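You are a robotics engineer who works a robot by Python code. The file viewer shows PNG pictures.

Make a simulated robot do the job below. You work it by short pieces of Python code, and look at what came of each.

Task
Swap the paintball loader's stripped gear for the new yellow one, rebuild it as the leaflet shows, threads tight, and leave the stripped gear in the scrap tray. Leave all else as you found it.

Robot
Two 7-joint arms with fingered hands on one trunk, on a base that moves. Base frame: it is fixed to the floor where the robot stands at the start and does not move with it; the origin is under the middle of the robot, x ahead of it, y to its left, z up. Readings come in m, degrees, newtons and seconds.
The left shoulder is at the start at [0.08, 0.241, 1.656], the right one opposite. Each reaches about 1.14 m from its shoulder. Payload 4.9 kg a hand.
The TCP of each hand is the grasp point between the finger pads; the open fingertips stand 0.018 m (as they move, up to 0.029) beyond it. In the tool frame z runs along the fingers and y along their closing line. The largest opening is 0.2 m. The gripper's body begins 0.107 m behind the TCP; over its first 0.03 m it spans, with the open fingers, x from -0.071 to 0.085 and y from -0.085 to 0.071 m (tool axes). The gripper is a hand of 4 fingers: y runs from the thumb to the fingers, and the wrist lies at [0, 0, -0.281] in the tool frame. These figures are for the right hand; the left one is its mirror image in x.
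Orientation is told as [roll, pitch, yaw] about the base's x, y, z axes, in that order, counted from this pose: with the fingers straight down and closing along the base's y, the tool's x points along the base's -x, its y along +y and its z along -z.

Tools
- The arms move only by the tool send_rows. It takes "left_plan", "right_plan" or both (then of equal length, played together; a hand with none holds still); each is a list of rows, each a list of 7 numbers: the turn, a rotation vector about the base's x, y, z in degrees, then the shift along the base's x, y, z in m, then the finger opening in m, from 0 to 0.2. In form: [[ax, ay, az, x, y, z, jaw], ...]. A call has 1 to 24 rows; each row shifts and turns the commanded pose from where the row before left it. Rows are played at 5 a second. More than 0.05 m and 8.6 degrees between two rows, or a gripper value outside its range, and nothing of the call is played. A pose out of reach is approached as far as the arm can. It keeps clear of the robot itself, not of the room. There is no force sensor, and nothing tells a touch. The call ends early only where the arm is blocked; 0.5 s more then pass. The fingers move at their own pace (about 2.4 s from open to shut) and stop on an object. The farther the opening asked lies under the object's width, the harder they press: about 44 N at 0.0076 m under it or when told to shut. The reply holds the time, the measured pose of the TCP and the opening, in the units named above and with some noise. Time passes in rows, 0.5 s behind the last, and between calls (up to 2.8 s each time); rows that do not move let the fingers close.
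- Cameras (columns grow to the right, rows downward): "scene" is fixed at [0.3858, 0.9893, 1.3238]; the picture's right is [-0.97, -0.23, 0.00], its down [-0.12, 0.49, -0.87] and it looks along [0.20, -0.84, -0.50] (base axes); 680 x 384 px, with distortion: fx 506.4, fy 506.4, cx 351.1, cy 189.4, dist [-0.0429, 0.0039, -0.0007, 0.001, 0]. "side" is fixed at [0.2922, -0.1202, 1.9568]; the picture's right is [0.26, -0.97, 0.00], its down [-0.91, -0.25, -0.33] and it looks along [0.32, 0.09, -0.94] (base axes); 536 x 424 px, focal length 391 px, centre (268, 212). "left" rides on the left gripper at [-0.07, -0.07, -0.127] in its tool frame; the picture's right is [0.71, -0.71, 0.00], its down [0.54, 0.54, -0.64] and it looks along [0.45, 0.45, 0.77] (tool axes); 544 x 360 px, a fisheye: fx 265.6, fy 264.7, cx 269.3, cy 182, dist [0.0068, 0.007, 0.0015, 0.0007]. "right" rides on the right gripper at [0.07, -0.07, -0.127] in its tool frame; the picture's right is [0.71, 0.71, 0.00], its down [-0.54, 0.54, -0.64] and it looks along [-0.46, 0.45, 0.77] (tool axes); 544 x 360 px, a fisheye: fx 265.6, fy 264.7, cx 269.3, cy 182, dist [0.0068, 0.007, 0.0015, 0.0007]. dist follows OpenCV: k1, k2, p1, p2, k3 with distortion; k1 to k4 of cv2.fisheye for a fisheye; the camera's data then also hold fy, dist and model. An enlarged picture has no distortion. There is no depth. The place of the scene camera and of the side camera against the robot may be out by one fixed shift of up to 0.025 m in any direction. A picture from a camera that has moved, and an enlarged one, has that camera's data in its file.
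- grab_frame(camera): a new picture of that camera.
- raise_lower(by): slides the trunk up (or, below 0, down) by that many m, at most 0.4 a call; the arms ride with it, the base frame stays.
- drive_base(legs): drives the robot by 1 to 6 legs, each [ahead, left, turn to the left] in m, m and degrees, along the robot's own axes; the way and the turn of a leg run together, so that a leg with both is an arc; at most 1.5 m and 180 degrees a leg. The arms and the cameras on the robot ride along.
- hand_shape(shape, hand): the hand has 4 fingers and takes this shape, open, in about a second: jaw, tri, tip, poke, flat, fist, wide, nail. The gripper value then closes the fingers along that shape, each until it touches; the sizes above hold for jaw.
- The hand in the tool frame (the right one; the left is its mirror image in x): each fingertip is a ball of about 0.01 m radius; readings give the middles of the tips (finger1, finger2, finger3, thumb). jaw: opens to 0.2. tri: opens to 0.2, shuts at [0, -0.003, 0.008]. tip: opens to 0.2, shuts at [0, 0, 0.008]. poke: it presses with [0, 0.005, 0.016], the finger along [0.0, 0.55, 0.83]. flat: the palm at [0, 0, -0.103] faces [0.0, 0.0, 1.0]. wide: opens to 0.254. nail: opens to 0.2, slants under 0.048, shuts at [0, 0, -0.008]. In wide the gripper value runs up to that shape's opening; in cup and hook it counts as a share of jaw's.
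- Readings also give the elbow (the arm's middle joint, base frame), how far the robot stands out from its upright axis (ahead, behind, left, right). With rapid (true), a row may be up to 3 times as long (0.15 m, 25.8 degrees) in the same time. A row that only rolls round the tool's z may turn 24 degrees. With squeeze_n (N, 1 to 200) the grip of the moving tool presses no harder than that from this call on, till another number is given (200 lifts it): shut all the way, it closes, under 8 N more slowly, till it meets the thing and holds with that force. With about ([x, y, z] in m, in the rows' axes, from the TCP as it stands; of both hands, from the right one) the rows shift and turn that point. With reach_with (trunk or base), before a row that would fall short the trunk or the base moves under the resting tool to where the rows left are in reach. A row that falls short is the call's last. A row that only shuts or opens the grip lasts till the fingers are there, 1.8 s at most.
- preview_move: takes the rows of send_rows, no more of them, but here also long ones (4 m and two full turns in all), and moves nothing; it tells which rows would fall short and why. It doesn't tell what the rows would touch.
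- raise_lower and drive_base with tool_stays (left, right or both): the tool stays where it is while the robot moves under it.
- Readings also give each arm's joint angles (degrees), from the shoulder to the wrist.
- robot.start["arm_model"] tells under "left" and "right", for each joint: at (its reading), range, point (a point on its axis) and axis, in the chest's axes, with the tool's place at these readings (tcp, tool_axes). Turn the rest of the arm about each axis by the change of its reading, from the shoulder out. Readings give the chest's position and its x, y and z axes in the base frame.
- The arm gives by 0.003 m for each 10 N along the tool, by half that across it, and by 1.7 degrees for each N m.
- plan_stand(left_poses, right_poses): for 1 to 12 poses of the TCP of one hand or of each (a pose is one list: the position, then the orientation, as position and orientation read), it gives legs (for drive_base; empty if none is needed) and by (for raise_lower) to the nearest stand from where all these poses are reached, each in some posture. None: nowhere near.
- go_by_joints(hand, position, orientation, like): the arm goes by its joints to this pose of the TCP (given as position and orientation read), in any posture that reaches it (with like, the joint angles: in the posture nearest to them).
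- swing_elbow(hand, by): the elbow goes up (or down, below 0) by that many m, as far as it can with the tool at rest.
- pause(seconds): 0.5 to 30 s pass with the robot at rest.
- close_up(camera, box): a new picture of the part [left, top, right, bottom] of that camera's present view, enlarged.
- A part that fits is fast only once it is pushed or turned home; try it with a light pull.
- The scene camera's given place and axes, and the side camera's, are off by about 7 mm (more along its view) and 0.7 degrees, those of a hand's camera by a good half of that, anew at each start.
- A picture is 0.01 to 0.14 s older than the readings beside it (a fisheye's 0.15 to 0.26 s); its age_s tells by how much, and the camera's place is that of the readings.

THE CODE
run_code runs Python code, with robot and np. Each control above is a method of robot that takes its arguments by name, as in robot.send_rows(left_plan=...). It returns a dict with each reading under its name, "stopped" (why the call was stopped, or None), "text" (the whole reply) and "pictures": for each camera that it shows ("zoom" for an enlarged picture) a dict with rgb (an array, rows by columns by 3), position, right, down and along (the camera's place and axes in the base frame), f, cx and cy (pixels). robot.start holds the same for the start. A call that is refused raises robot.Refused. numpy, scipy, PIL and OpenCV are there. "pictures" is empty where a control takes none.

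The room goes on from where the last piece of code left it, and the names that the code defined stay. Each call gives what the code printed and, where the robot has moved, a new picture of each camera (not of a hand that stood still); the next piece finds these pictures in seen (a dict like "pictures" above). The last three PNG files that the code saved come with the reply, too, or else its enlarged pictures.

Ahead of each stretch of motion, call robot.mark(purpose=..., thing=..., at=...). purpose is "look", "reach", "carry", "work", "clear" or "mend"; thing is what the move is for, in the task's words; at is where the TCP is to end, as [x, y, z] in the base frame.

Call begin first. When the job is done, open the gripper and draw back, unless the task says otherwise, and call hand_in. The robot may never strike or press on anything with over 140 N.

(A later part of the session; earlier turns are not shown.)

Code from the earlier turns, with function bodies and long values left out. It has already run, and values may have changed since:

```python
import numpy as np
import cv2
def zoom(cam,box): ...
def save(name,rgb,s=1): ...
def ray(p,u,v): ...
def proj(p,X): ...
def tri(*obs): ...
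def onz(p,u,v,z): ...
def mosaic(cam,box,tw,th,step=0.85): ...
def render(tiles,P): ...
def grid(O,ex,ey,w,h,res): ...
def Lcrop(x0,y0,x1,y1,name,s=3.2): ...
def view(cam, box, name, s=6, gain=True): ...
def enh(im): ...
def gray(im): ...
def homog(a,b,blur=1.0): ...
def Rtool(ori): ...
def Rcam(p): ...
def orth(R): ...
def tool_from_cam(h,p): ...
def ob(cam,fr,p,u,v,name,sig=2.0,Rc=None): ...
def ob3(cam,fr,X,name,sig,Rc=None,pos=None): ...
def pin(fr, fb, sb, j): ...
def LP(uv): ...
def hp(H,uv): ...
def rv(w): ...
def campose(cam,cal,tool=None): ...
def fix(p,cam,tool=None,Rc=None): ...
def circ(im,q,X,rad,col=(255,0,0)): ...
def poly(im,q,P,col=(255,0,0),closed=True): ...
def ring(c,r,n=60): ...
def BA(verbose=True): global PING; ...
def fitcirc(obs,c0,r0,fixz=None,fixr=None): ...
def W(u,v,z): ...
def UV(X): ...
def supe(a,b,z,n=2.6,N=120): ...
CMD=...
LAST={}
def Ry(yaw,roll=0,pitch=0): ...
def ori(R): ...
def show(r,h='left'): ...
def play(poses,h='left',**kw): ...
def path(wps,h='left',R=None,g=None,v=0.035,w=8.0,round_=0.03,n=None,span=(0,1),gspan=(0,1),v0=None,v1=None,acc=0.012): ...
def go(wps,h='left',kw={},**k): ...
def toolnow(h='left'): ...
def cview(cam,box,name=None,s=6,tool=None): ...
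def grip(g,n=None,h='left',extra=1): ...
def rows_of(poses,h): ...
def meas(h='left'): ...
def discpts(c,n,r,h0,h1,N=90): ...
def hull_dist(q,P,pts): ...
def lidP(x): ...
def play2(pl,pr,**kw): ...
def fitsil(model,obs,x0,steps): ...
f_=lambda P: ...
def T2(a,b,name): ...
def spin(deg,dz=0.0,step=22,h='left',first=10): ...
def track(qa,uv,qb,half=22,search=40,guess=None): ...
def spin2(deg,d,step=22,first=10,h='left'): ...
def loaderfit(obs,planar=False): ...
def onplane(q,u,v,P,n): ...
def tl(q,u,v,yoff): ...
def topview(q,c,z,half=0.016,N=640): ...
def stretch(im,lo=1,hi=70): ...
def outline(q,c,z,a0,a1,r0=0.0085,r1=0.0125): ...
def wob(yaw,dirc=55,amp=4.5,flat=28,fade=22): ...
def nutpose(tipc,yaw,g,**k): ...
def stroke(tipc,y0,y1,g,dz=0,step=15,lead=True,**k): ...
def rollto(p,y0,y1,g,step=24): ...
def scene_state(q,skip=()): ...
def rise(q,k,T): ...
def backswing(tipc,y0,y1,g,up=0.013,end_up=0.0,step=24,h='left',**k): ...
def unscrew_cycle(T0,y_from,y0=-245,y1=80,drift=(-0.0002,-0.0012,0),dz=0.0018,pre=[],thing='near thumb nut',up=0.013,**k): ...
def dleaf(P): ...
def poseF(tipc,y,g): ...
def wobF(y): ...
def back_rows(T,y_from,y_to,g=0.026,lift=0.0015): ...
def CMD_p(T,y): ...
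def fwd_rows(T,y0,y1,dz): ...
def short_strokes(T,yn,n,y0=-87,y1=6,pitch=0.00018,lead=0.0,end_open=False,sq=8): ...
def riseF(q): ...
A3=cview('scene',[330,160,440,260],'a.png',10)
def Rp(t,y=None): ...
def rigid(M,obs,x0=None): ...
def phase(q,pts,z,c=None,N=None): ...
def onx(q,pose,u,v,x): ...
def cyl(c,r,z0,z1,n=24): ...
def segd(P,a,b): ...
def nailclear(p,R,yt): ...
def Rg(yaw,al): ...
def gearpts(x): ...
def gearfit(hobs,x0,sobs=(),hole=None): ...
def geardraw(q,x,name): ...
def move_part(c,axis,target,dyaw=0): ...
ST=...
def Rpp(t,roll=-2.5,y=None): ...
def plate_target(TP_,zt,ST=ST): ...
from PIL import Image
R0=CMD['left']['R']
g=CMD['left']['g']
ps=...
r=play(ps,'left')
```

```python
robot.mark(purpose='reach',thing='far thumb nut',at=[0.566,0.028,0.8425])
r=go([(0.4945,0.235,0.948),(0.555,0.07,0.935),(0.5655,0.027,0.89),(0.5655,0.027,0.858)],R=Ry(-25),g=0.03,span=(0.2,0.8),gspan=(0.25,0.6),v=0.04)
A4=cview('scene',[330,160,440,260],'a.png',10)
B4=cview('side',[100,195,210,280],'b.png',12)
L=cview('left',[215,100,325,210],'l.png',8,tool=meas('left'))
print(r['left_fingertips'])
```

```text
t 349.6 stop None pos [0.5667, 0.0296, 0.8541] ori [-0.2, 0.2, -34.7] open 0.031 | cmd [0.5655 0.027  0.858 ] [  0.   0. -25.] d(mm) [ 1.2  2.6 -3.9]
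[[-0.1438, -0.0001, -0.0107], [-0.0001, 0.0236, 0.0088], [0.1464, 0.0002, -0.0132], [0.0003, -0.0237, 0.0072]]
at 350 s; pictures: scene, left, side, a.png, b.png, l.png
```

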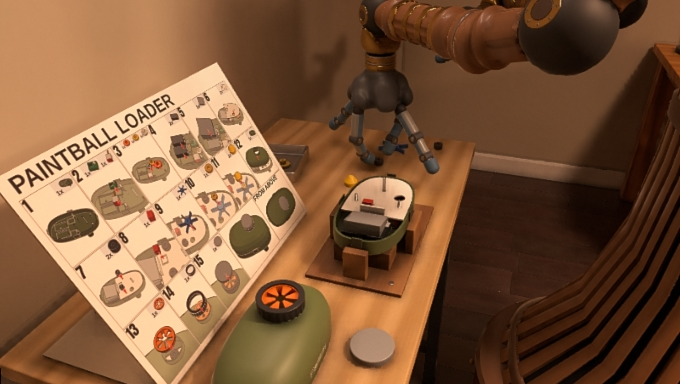

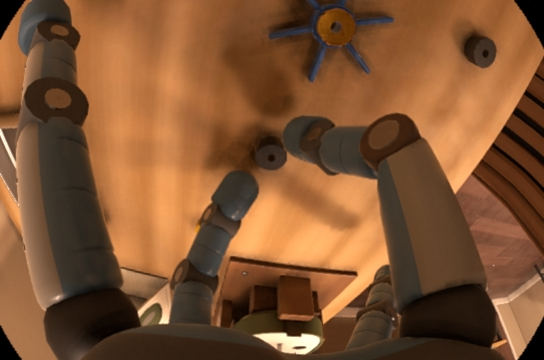

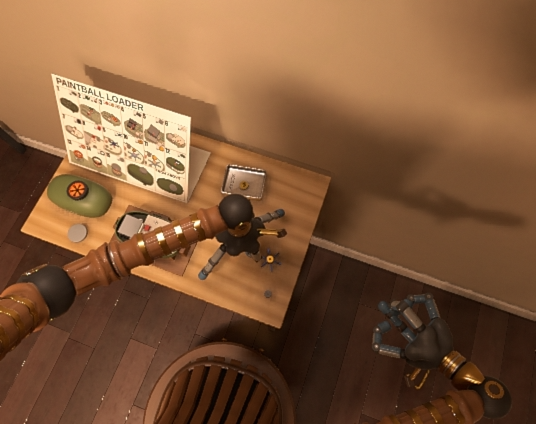

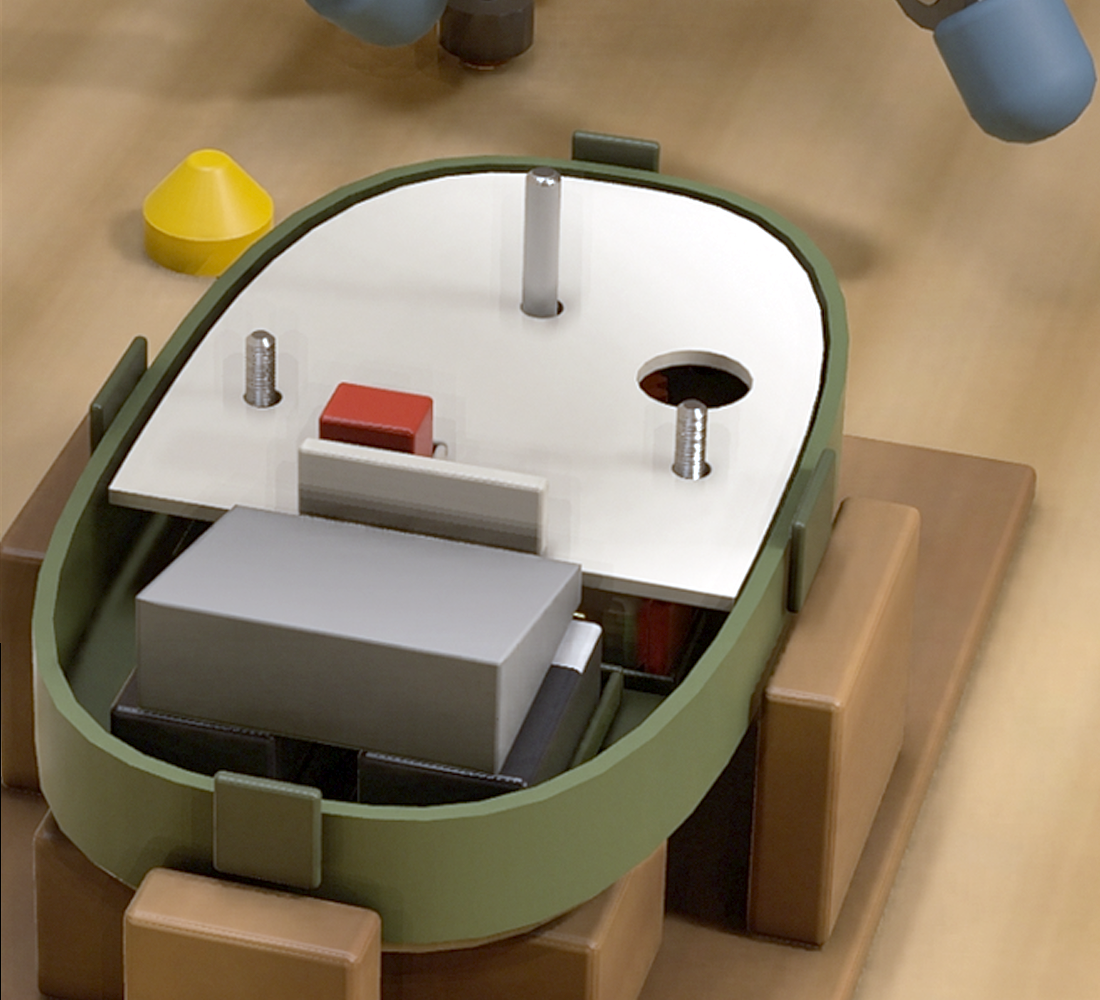

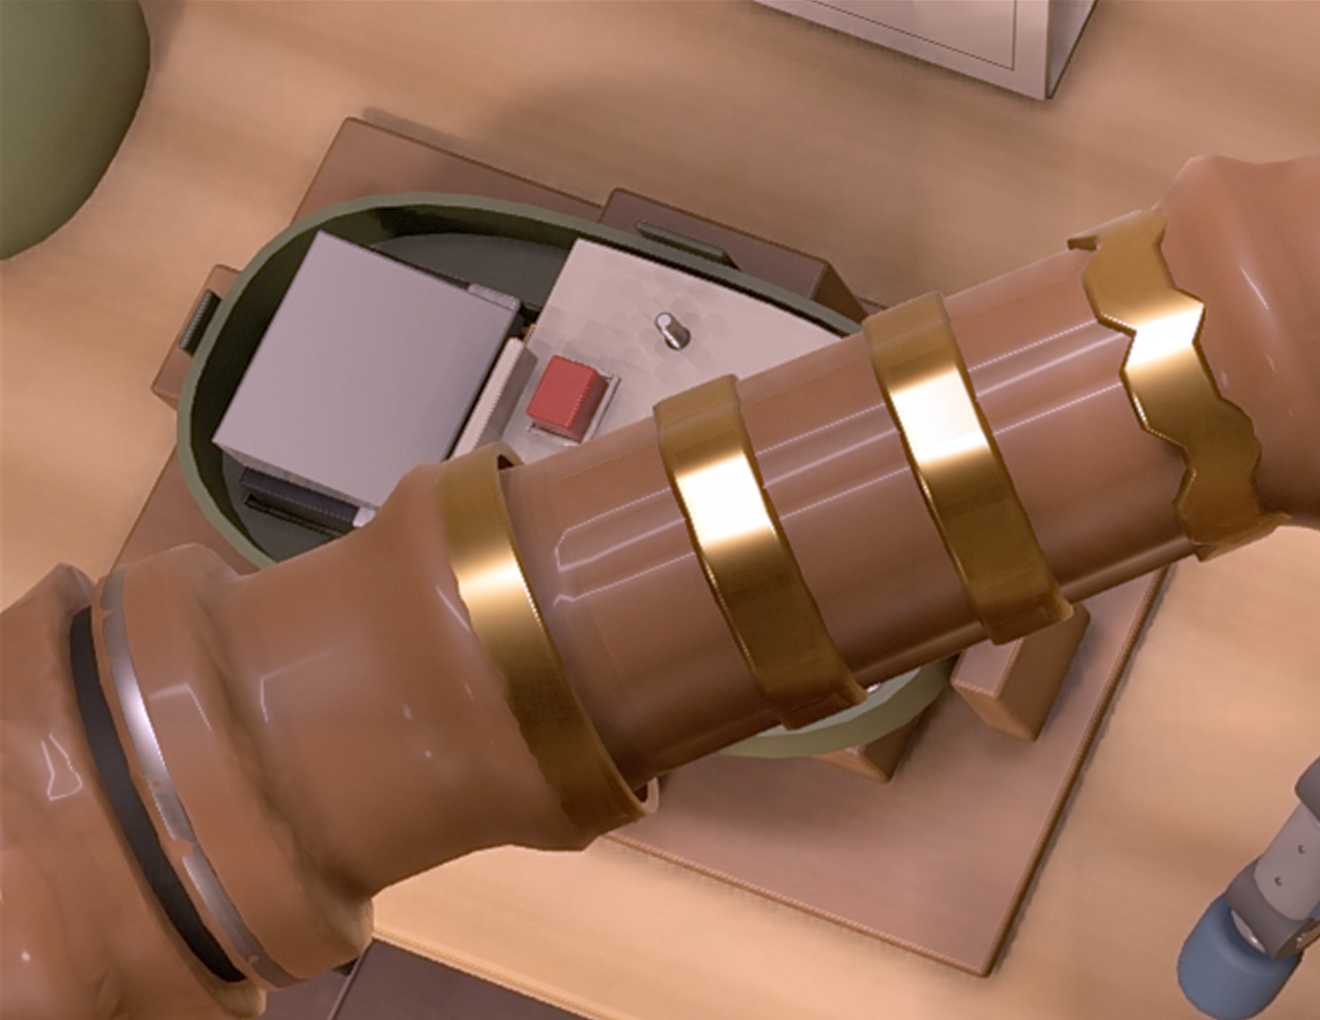

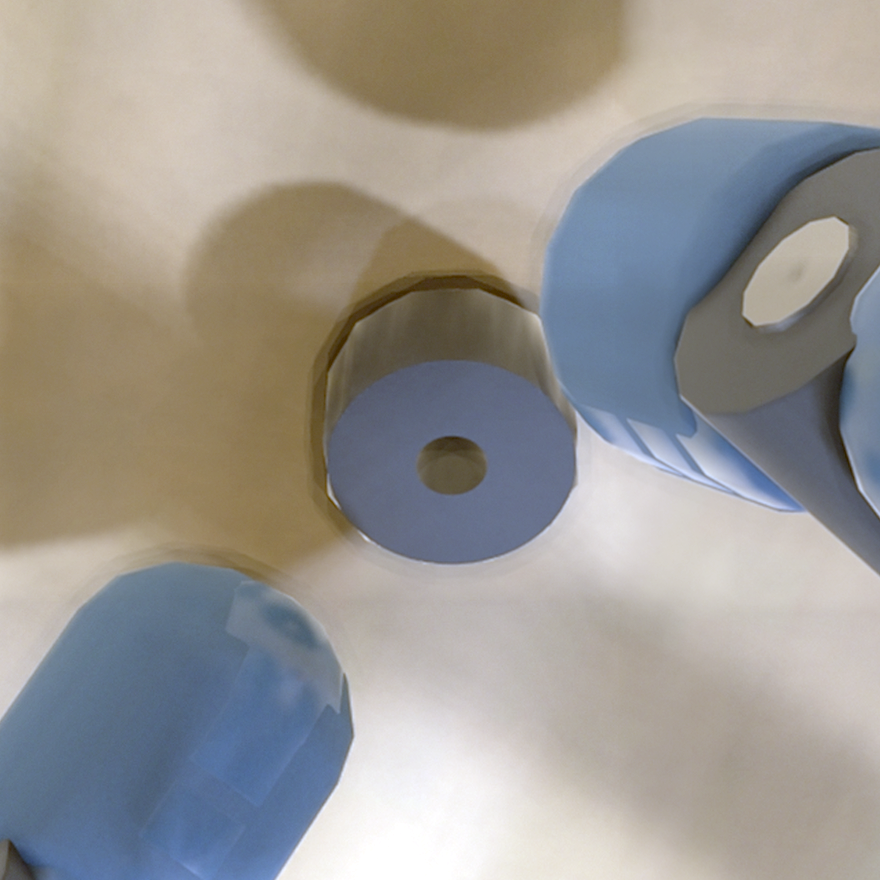

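```python
R0=np.diag([-1.,1.,-1.])
print(ori(CMD['left']['R']), meas()[1])
L=cview('left',[215,100,325,210],'l.png',8,tool=meas('left'))
nut=onz(L,452,465,0.8343); pm,Rm=meas()
print('nut',nut,'in tool',Rm.T@(nut-pm))
print('far stud top',tri((A4,261,335),(B4,665,320)), onz(A4,261,335,0.9006), onz(B4,665,320,0.9006))
print({k:(proj(A4,v).round(1),proj(B4,v).round(1)) for k,v in ST.items()})
for k,uv in (('far',(261,340)),('near',(691,410)),('shaft',(543,180))):
    print(k,track(A3,uv,A4,half=20,search=15))
```

```text
[  0.   0. -35.] [[-0.8221  0.5693 -0.0049]
 [ 0.5693  0.8221 -0.0009]
 [ 0.0035 -0.0035 -1.    ]]
nut [0.5651 0.0326 0.8343] in tool [0.003  0.0016 0.0198]
far stud top (array([0.5553, 0.2865, 0.901 ]), [0.0002, 0.0002]) [0.5553 0.2859 0.9006] [0.5556 0.2867 0.9006]
{'hS': (array([539.1, 176.6]), array([743.9, 494.4])), 'hF': (array([255.8, 338.5]), array([662.9, 318.6])), 'hN': (array([688.9, 407.2]), array([533.2, 593.2]))}
far (array([260.8178, 342.3213]), array([0.0259, 2.4902], dtype=float32), 0.88)
near (array([691.7783, 412.0552]), array([0.9554, 2.1947], dtype=float32), 0.94)
shaft (array([542.8606, 181.7804]), array([0.0607, 1.9453], dtype=float32), 0.97)
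at 350 s; pictures: l.png
```

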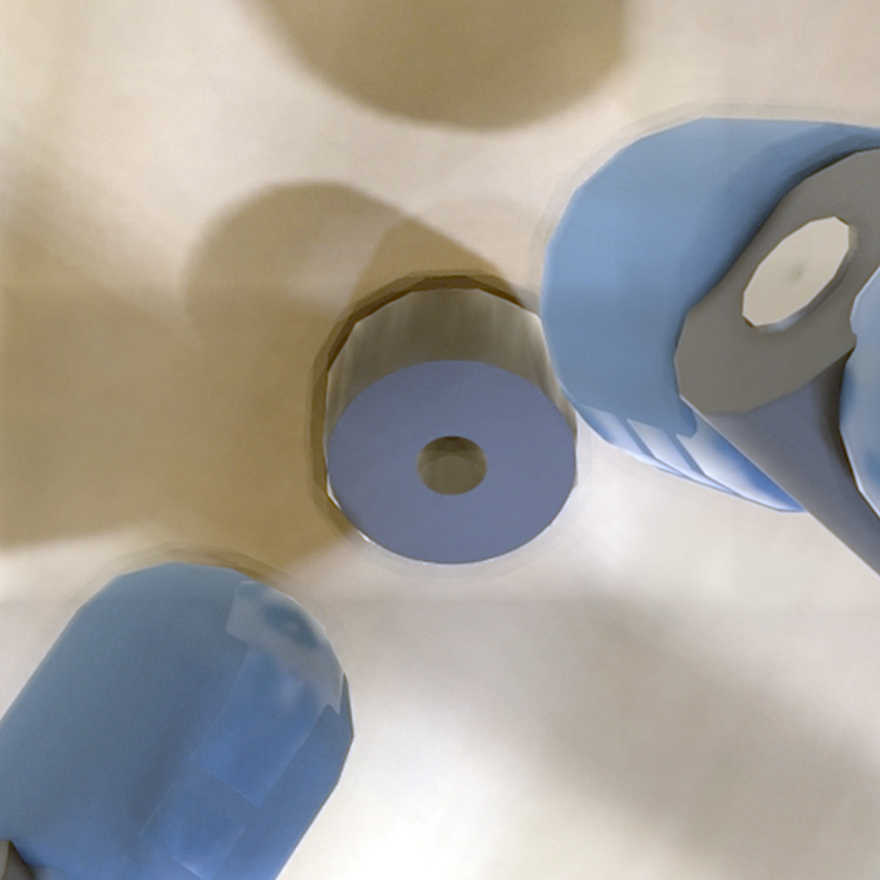

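```python
S=cview('scene',[355,135,405,175],'a.png',20)
print(fitcirc([(L,[(328,455),(577,455),(450,360),(452,563),(365,385),(540,385),(362,535),(545,530)])],[0.565,0.032,0.834],0.0105,fixr=0.0105))
print(fitcirc([(L,[(328,455),(577,455),(450,360),(452,563),(365,385),(540,385),(362,535),(545,530)])],[0.565,0.032,0.834],0.0105,fixz=0.8343))
print(proj(S,nut),proj(S,[0.5657,0.029,0.8343]))
```

```text
(array([0.5644, 0.036 , 0.8293, 0.0105]), 0.0001)
(array([0.5651, 0.0326, 0.8343, 0.0101]), 9e-05)
[472.2881 511.8802] [473.0938 496.1825]
at 350 s; pictures: a.png
```

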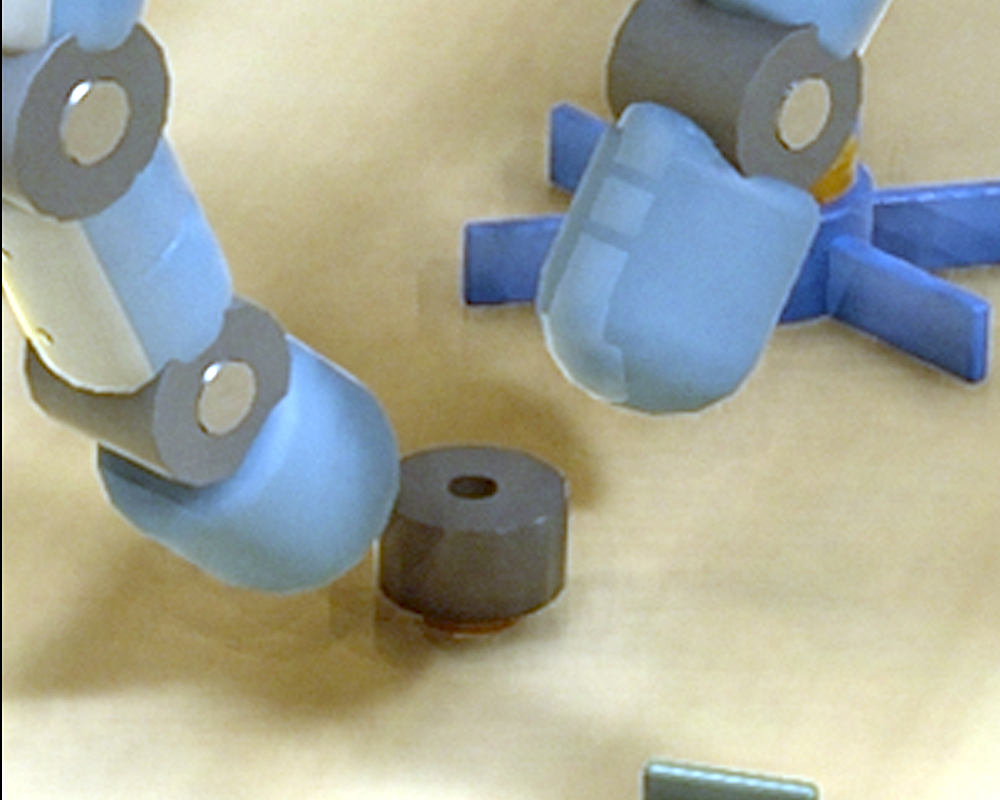

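```python
print(tri((S,473,487),(L,452,465)), onz(S,473,487,0.8343))
L2=cview('left',[215,100,325,210],'l.png',8,tool=meas('left'))
print(L2['position'],L2['raw']['position'],L2['raw'].get('age_s'))
print(proj(S,meas()[0]+meas()[1]@np.array([0,-0.0237,0.0072])),proj(S,meas()[0]+meas()[1]@np.array([0,0.0236,0.0088])))
```

```text
(array([0.5654, 0.0311, 0.8365]), [0.0, 0.0]) [0.5662 0.0268 0.8343]
[ 0.5846 -0.0638  0.975 ] [ 0.5851 -0.067   0.9814] None
[624.2903 324.2885] [303.6392 472.9339]
at 350 s; pictures: l.png
```

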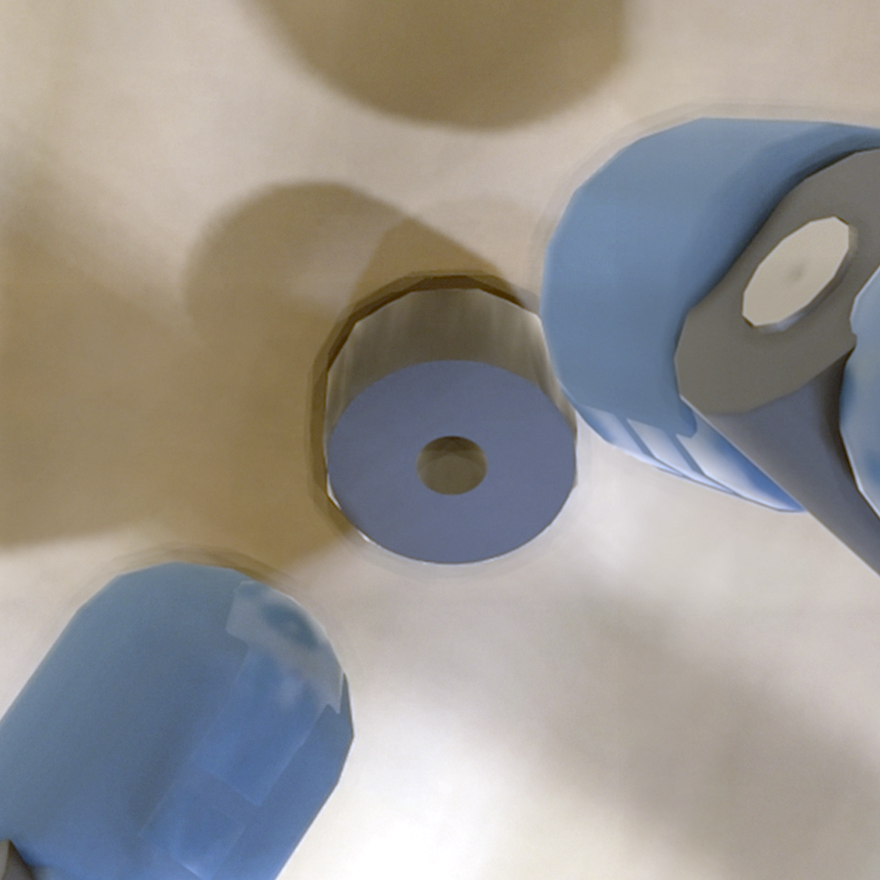

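```python
robot.mark(purpose='reach',thing='far thumb nut',at=[0.5654,0.031,0.842])
Rn=CMD['left']['R']
ps=[(np.array(p),Rn,0.03) for p in [(0.5646,0.0279,0.853),(0.5643,0.0283,0.848),(0.5643,0.0283,0.8455)]]+[(np.array((0.5643,0.0283,0.8455)),Rn,0.0)]*2
r=play(ps,'left',squeeze_n=8); print(r['left_fingertips'])
L=cview('left',[215,100,325,210],'l.png',8,tool=meas('left'))
S=cview('scene',[355,135,405,175],'a.png',20)
```

```text
t 352.2 stop None pos [0.5643, 0.032, 0.8418] ori [-0.2, 0.2, -34.7] open 0.019 | cmd [0.5643 0.0283 0.8455] [  0.   0. -35.] d(mm) [ 0.   3.7 -3.7]
[[-0.1306, 0.0001, -0.0016], [-0.0006, 0.0175, 0.0067], [0.1291, 0.0003, -0.0005], [0.001, -0.0172, 0.0068]]
at 352 s; pictures: scene, left, side, l.png, a.png
```

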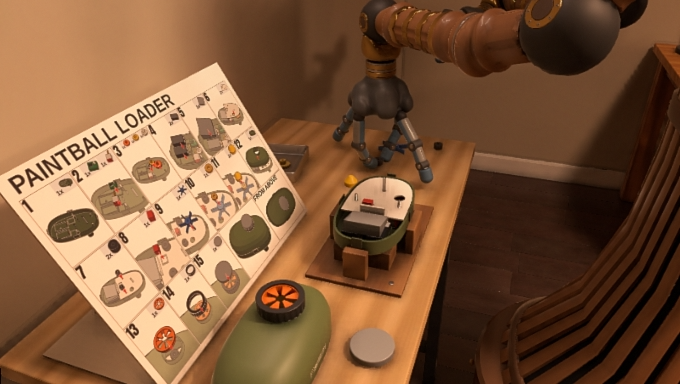

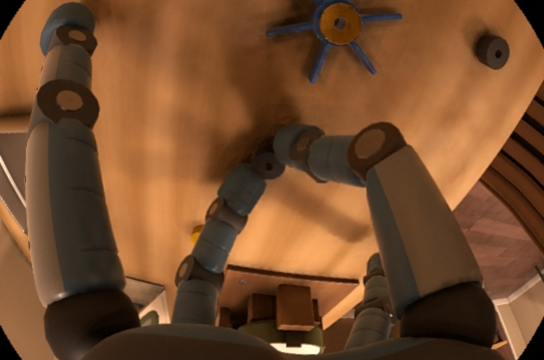

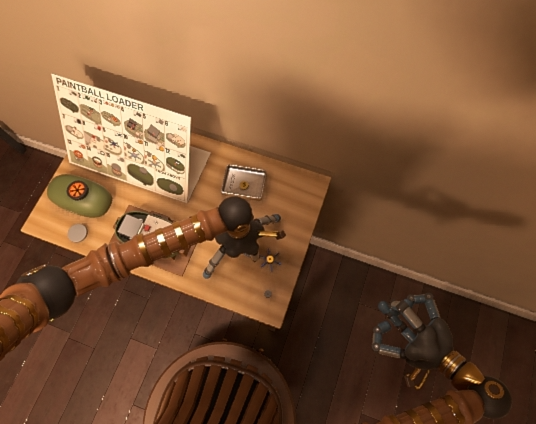

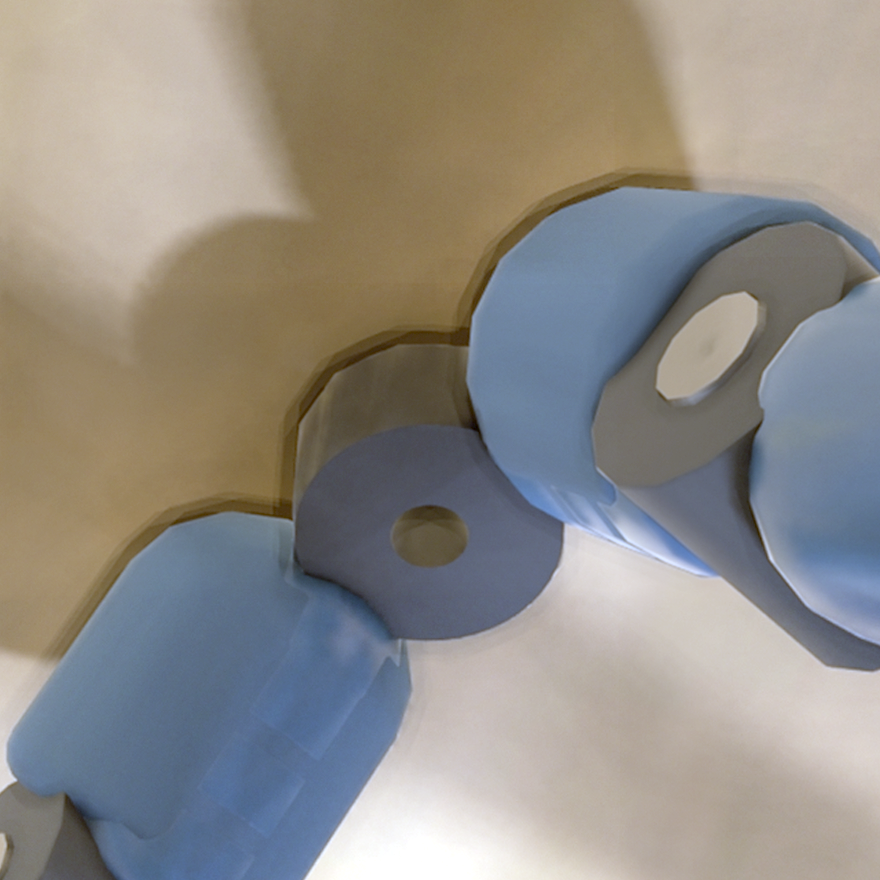

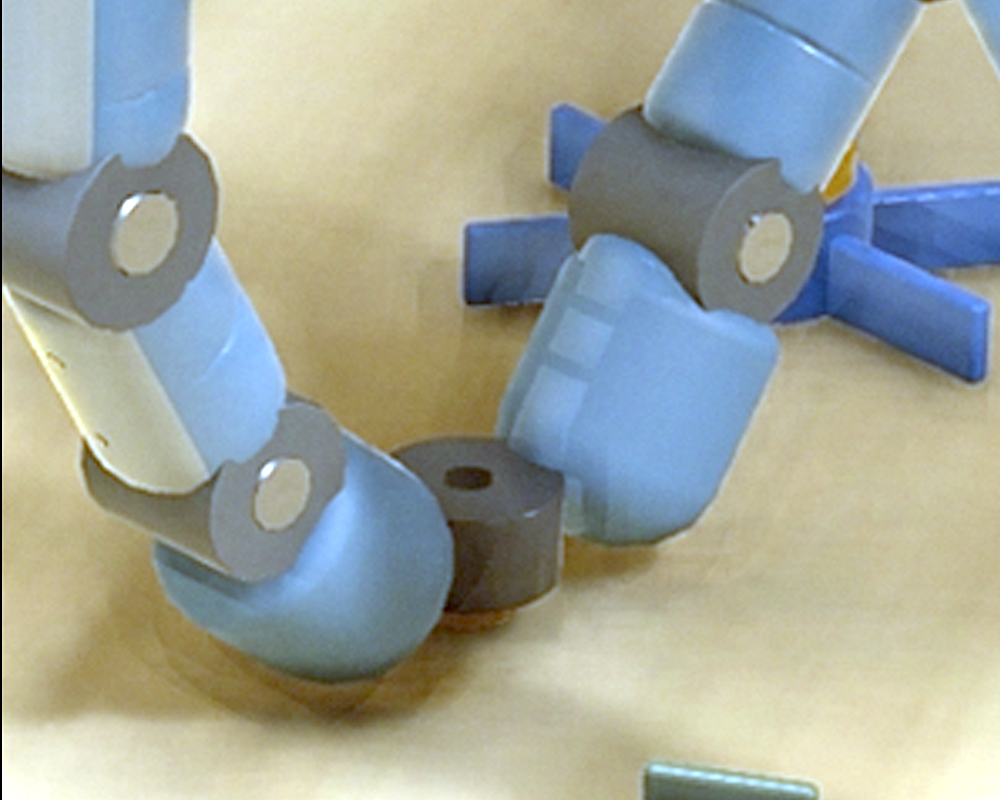

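```python
robot.mark(purpose='carry',thing='far thumb nut',at=[0.5553,0.2865,0.912])
r=go([(0.5643,0.03,0.90),(0.558,0.17,0.95),(0.5548,0.2835,0.95),(0.5548,0.2835,0.929)],R=Ry(-22),span=(0.2,0.8),v=0.04,v1=0.003)
L=cview('left',[215,100,325,210],'l.png',8,tool=meas('left'))
S=cview('scene',[335,165,385,210],'a.png',20)
print(r['left_fingertips'])
```

```text
t 355.4 stop None pos [0.5567, 0.2864, 0.9254] ori [-0.2, 0.2, -22.1] open 0.0189 | cmd [0.5548 0.2835 0.929 ] [  0.   0. -22.] d(mm) [ 1.9  2.9 -3.6]
[[-0.1161, 0.0001, 0.0071], [-0.0006, 0.0175, 0.0067], [0.1157, -0.0002, 0.006], [0.001, -0.0172, 0.0068]]
at 355 s; pictures: scene, left, side, l.png, a.png
```

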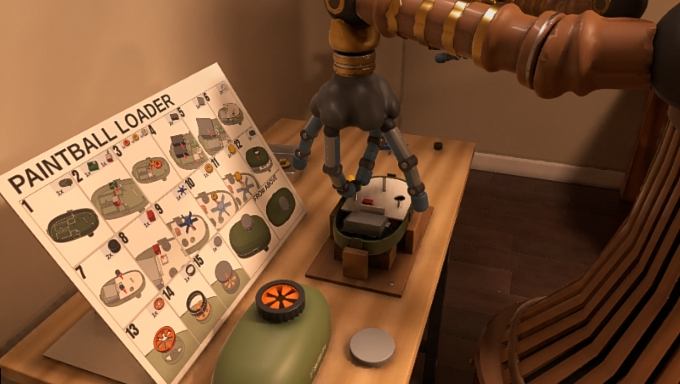

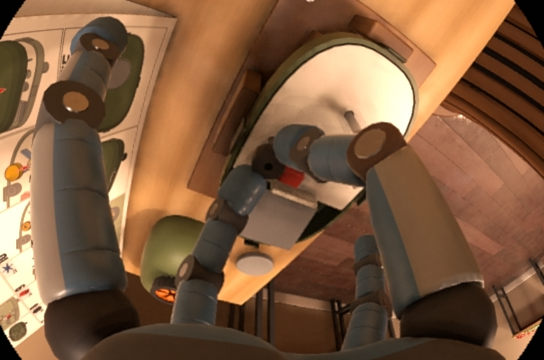

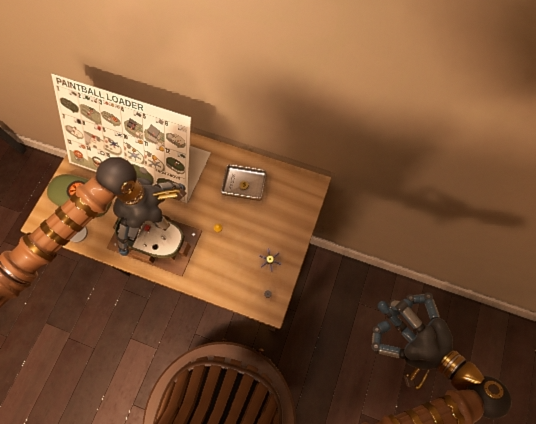

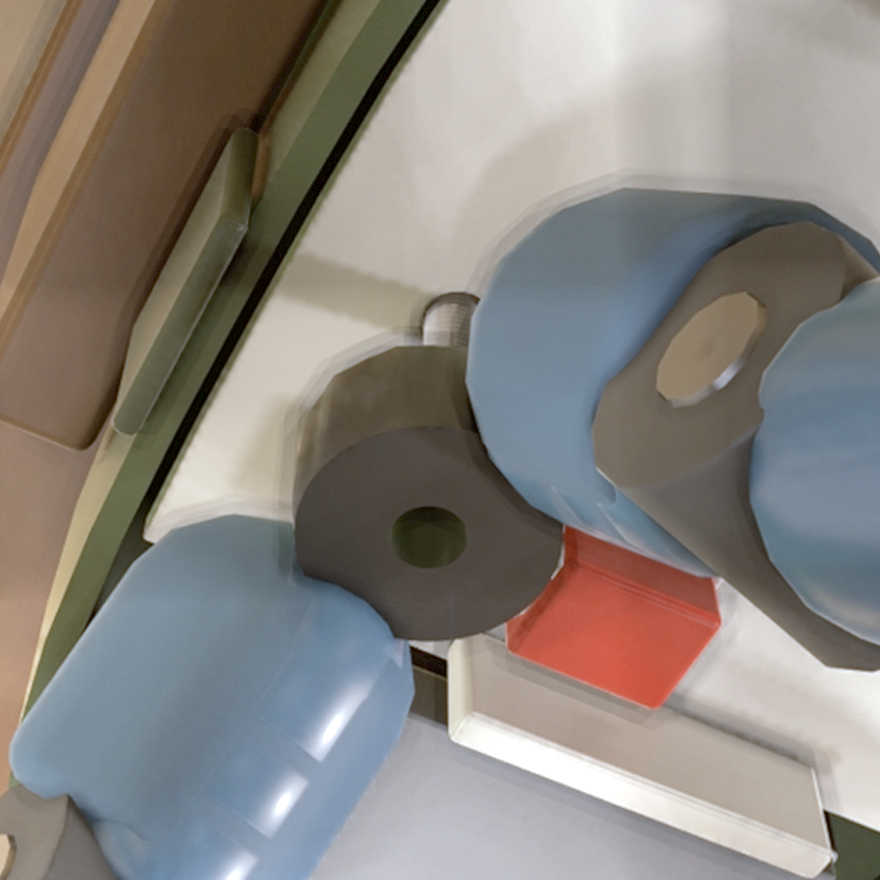

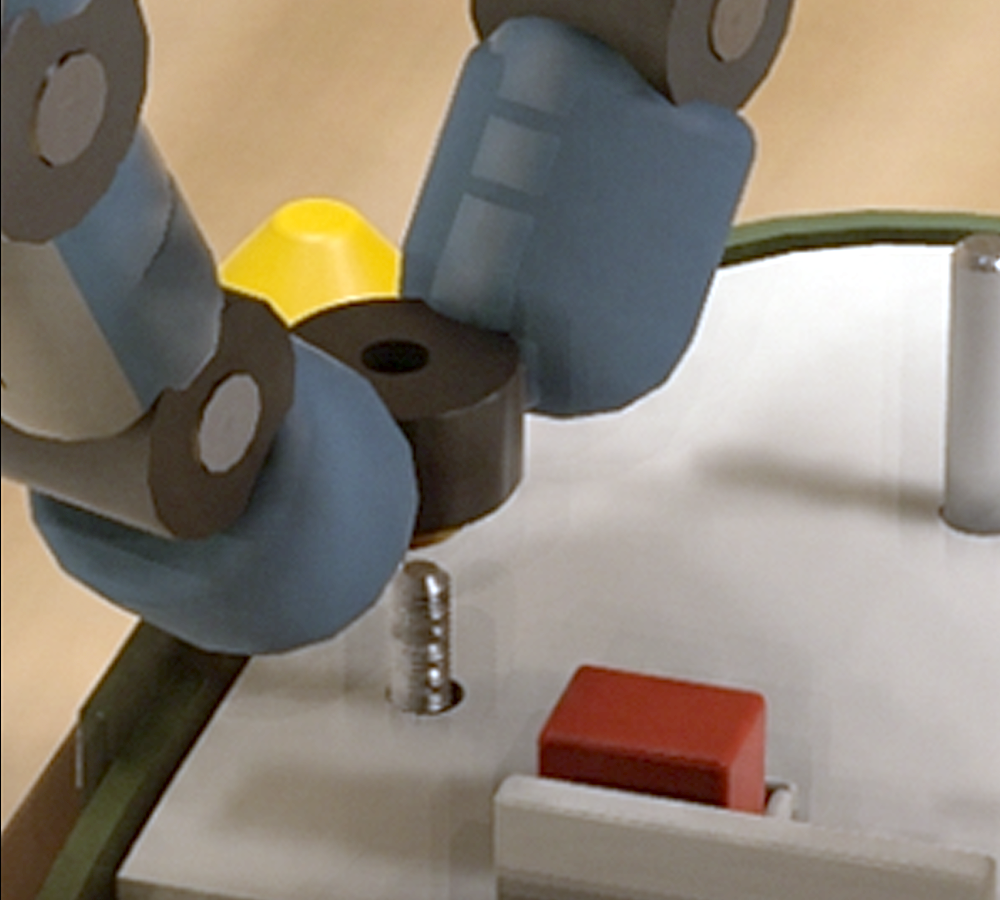

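```python
nt,e1=tri((S,395,356),(L,429,537)); sb,e2=tri((S,421,697),(L,451,322))
pm,Rm=meas()
print('nut top',nt,e1,'in tool',Rm.T@(nt-pm)); print('stud base',sb,e2,'on z',onz(S,421,697,0.889),onz(L,451,322,0.889)); print('stud top',onz(S,422,570,0.901))
def draw(q,pts,name,circles=[],sc=1):
    im=q['rgb'].copy()
    for P in pts:
        u=proj(q,P); cv2.drawMarker(im,(int(round(u[0])),int(round(u[1]))),(255,0,255),cv2.MARKER_CROSS,10,1)
    for c,rr,ax in circles:
        ax=np.array(ax,float); ax/=np.linalg.norm(ax); e1=np.cross(ax,[1,0,0]); e1/=np.linalg.norm(e1); e2=np.cross(ax,e1)
        P=np.array([np.array(c)+rr*(np.cos(t)*e1+np.sin(t)*e2) for t in np.linspace(0,2*np.pi,73)])
        cv2.polylines(im,[np.round(proj(q,P)*8).astype(np.int32)],False,(0,255,0),1,cv2.LINE_AA,3)
    Image.fromarray(im).save(name)
Z=[0,0,1]
cs=[(nt,0.0102,Z),(nt,0.00275,Z),(nt-[0,0,0.0105],0.0102,Z),(nt-[0,0,0.0143],0.0055,Z),(sb,0.00225,Z),(sb+[0,0,0.0105],0.00225,Z)]
draw(S,[],'a.png',cs); draw(L,[],'l.png',cs)
```

```text
nut top [0.5576 0.2861 0.9204] [0.0001, 0.0001] in tool [-0.0009  0.0001  0.005 ]
stud base [0.5555 0.286  0.8885] [0.0001, 0.0001] on z [0.5552 0.2867 0.889 ] [0.5557 0.2858 0.889 ]
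stud top [0.5551 0.2866 0.901 ]
at 355 s; pictures: a.png, l.png
```

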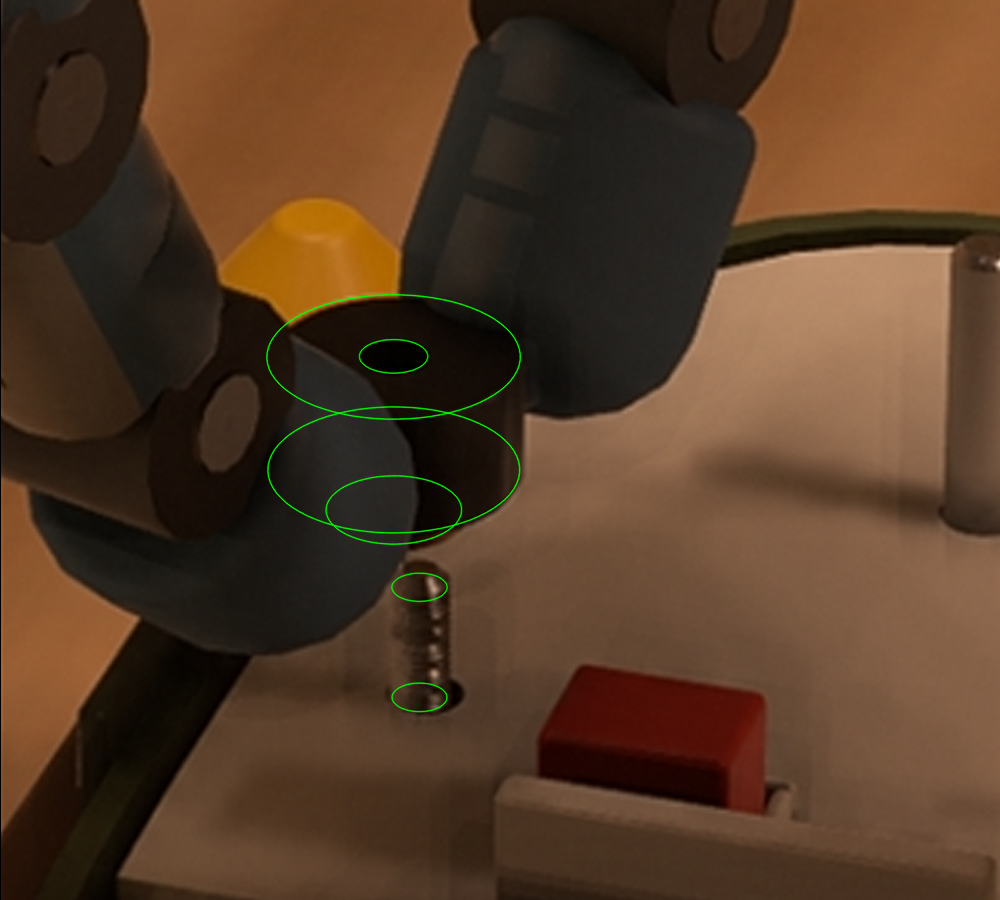

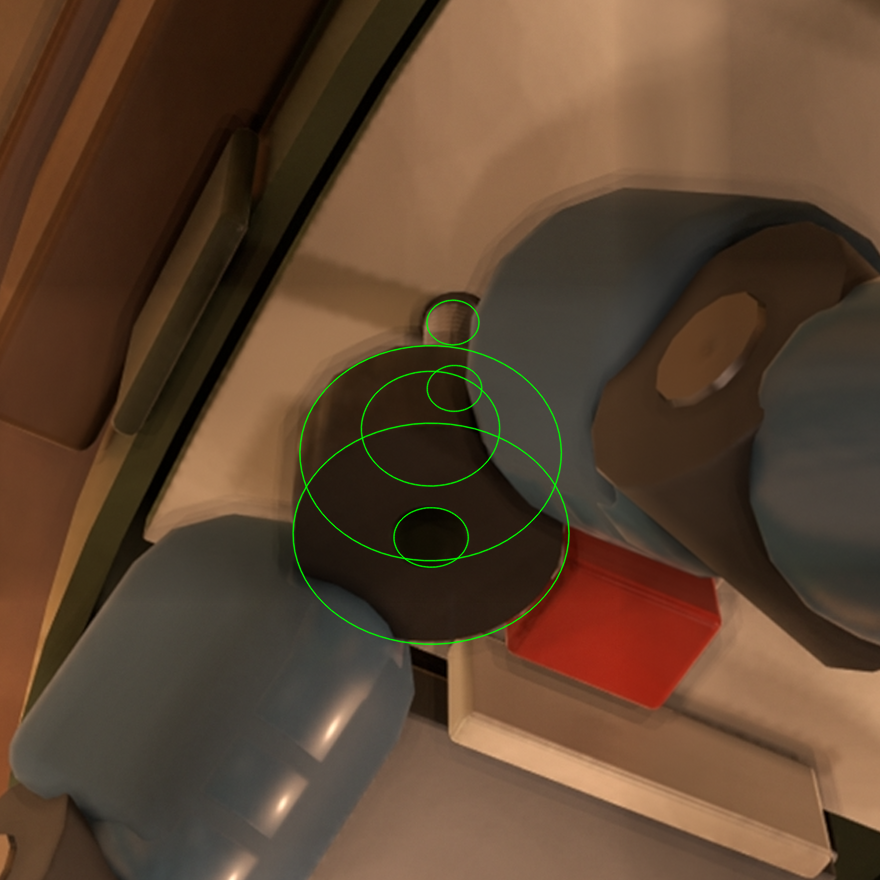

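```python
Rn=CMD['left']['R']
r=play([(np.array(p),Rn,0.0) for p in [(0.5535,0.2835,0.9275),(0.5526,0.2835,0.9255)]],'left')
L=cview('left',[215,100,325,210],'l.png',8,tool=meas('left'))
S2=cview('scene',[335,165,385,210],'a.png',20)
uv,sh,sc=track(S,(395,356),S2,half=45,search=70); print(uv,sc)
nt2,e1=tri((S2,*uv),(L,429,537)); print(nt2,e1,'offset',(nt2-sb)*1000)
```

```text
t 356.1 stop None pos [0.5547, 0.2872, 0.9216] ori [-0.2, 0.2, -22.1] open 0.0189 | cmd [0.5526 0.2835 0.9255] [  0.   0. -22.] d(mm) [ 2.1  3.7 -3.9]
[429.0131 395.4739] 0.92
[0.5552 0.2865 0.9172] [0.0006, 0.0006] offset [-0.2426  0.4316 28.6604]
at 356 s; pictures: scene, left, side, l.png, a.png
```

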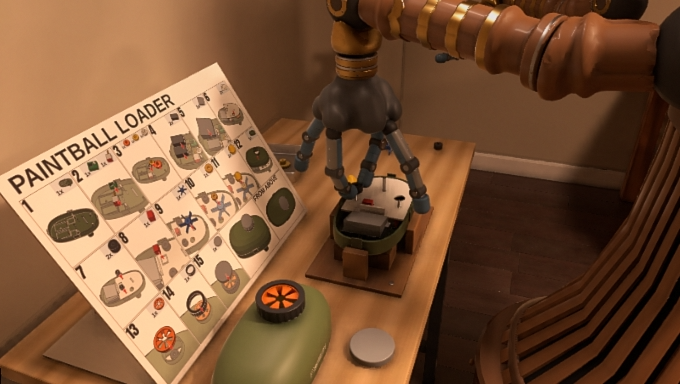

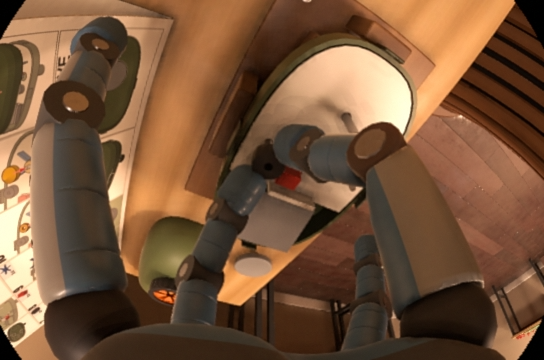

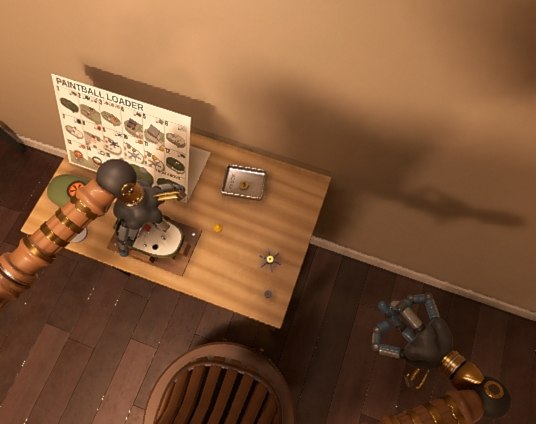

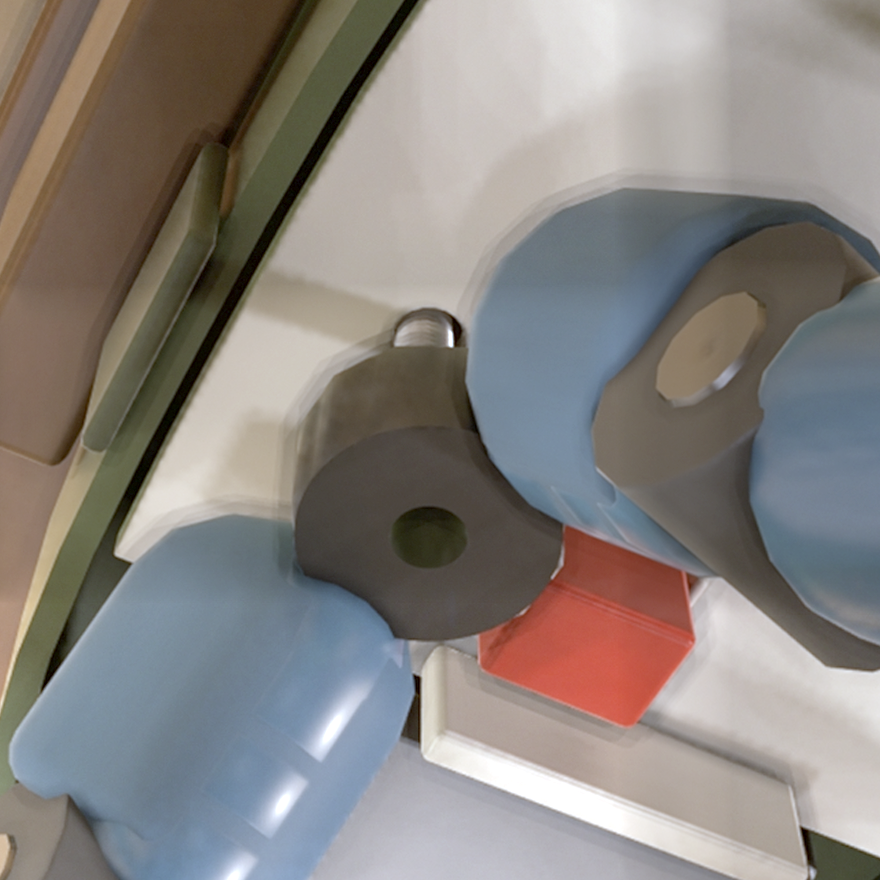

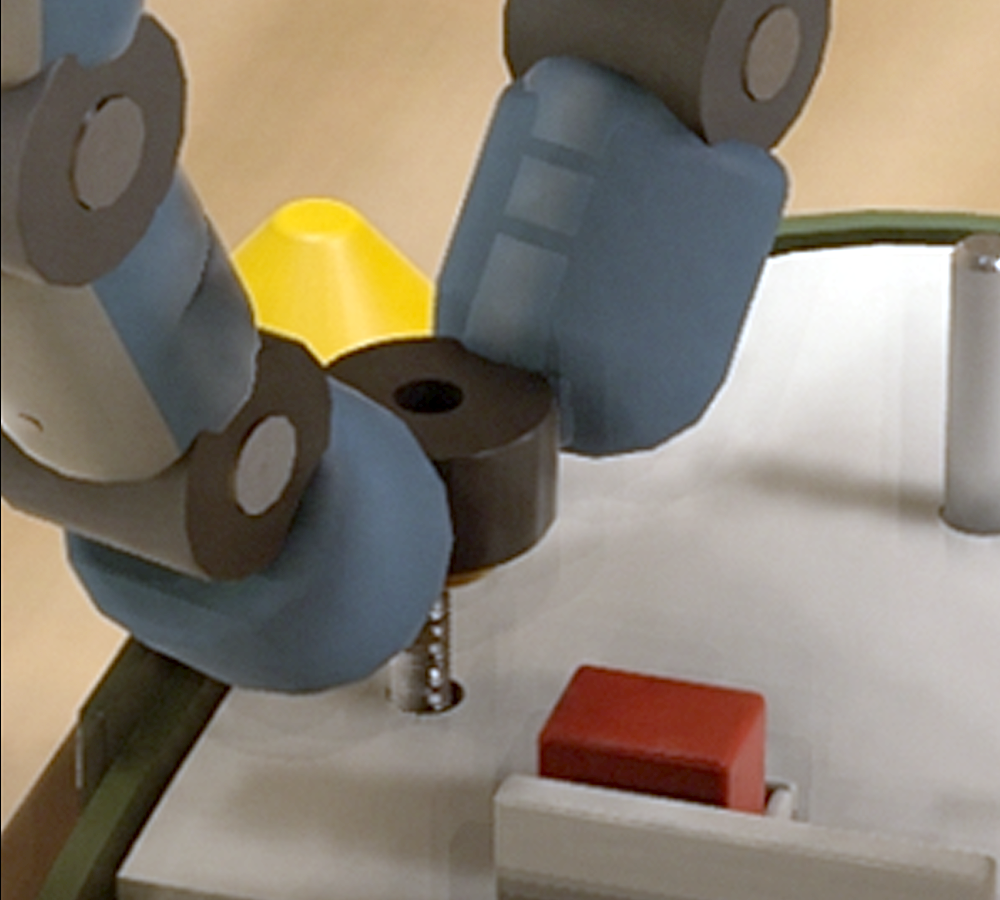

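```python
sb2,e=tri((S2,421,697),(L,424,337)); print('offset',(nt2-sb2)*1000,e)
d=sb2-nt2; P=CMD['left']['p']+[np.clip(d[0],-0.0006,0.0006),np.clip(d[1],-0.0006,0.0006),0]
r=play([(np.array([P[0],P[1],z]),Rn,0.0) for z in (0.9245,0.923,0.921,0.919,0.917,0.9155)],'left')
L=cview('left',[215,100,325,210],'l.png',8,tool=meas('left'))
S3=cview('scene',[335,165,385,210],'a.png',20)
uv,sh,sc=track(S2,(429,395),S3,half=45,search=140); print(uv,sc)
nt3,e1=tri((S3,*uv),(L,429,537)); print(nt3,e1,'offset',(nt3-sb)*1000); print(r['left_fingertips'])
```

```text
offset [-0.4453 -0.2509 28.3182] [0.0005, 0.0005]
t 357.6 stop None pos [0.5547, 0.2861, 0.9115] ori [-0.2, 0.3, -22.1] open 0.0189 | cmd [0.553  0.2838 0.9155] [  0.   0. -22.] d(mm) [ 1.7  2.3 -4. ]
[420.2645 500.7069] 0.82
[0.5557 0.2856 0.9069] [0.0001, 0.0001] offset [ 0.1794 -0.4296 18.3636]
[[-0.1161, 0.0001, 0.0071], [-0.0006, 0.0175, 0.0067], [0.1157, -0.0002, 0.006], [0.001, -0.0172, 0.0068]]
at 358 s; pictures: scene, left, side, l.png, a.png
```

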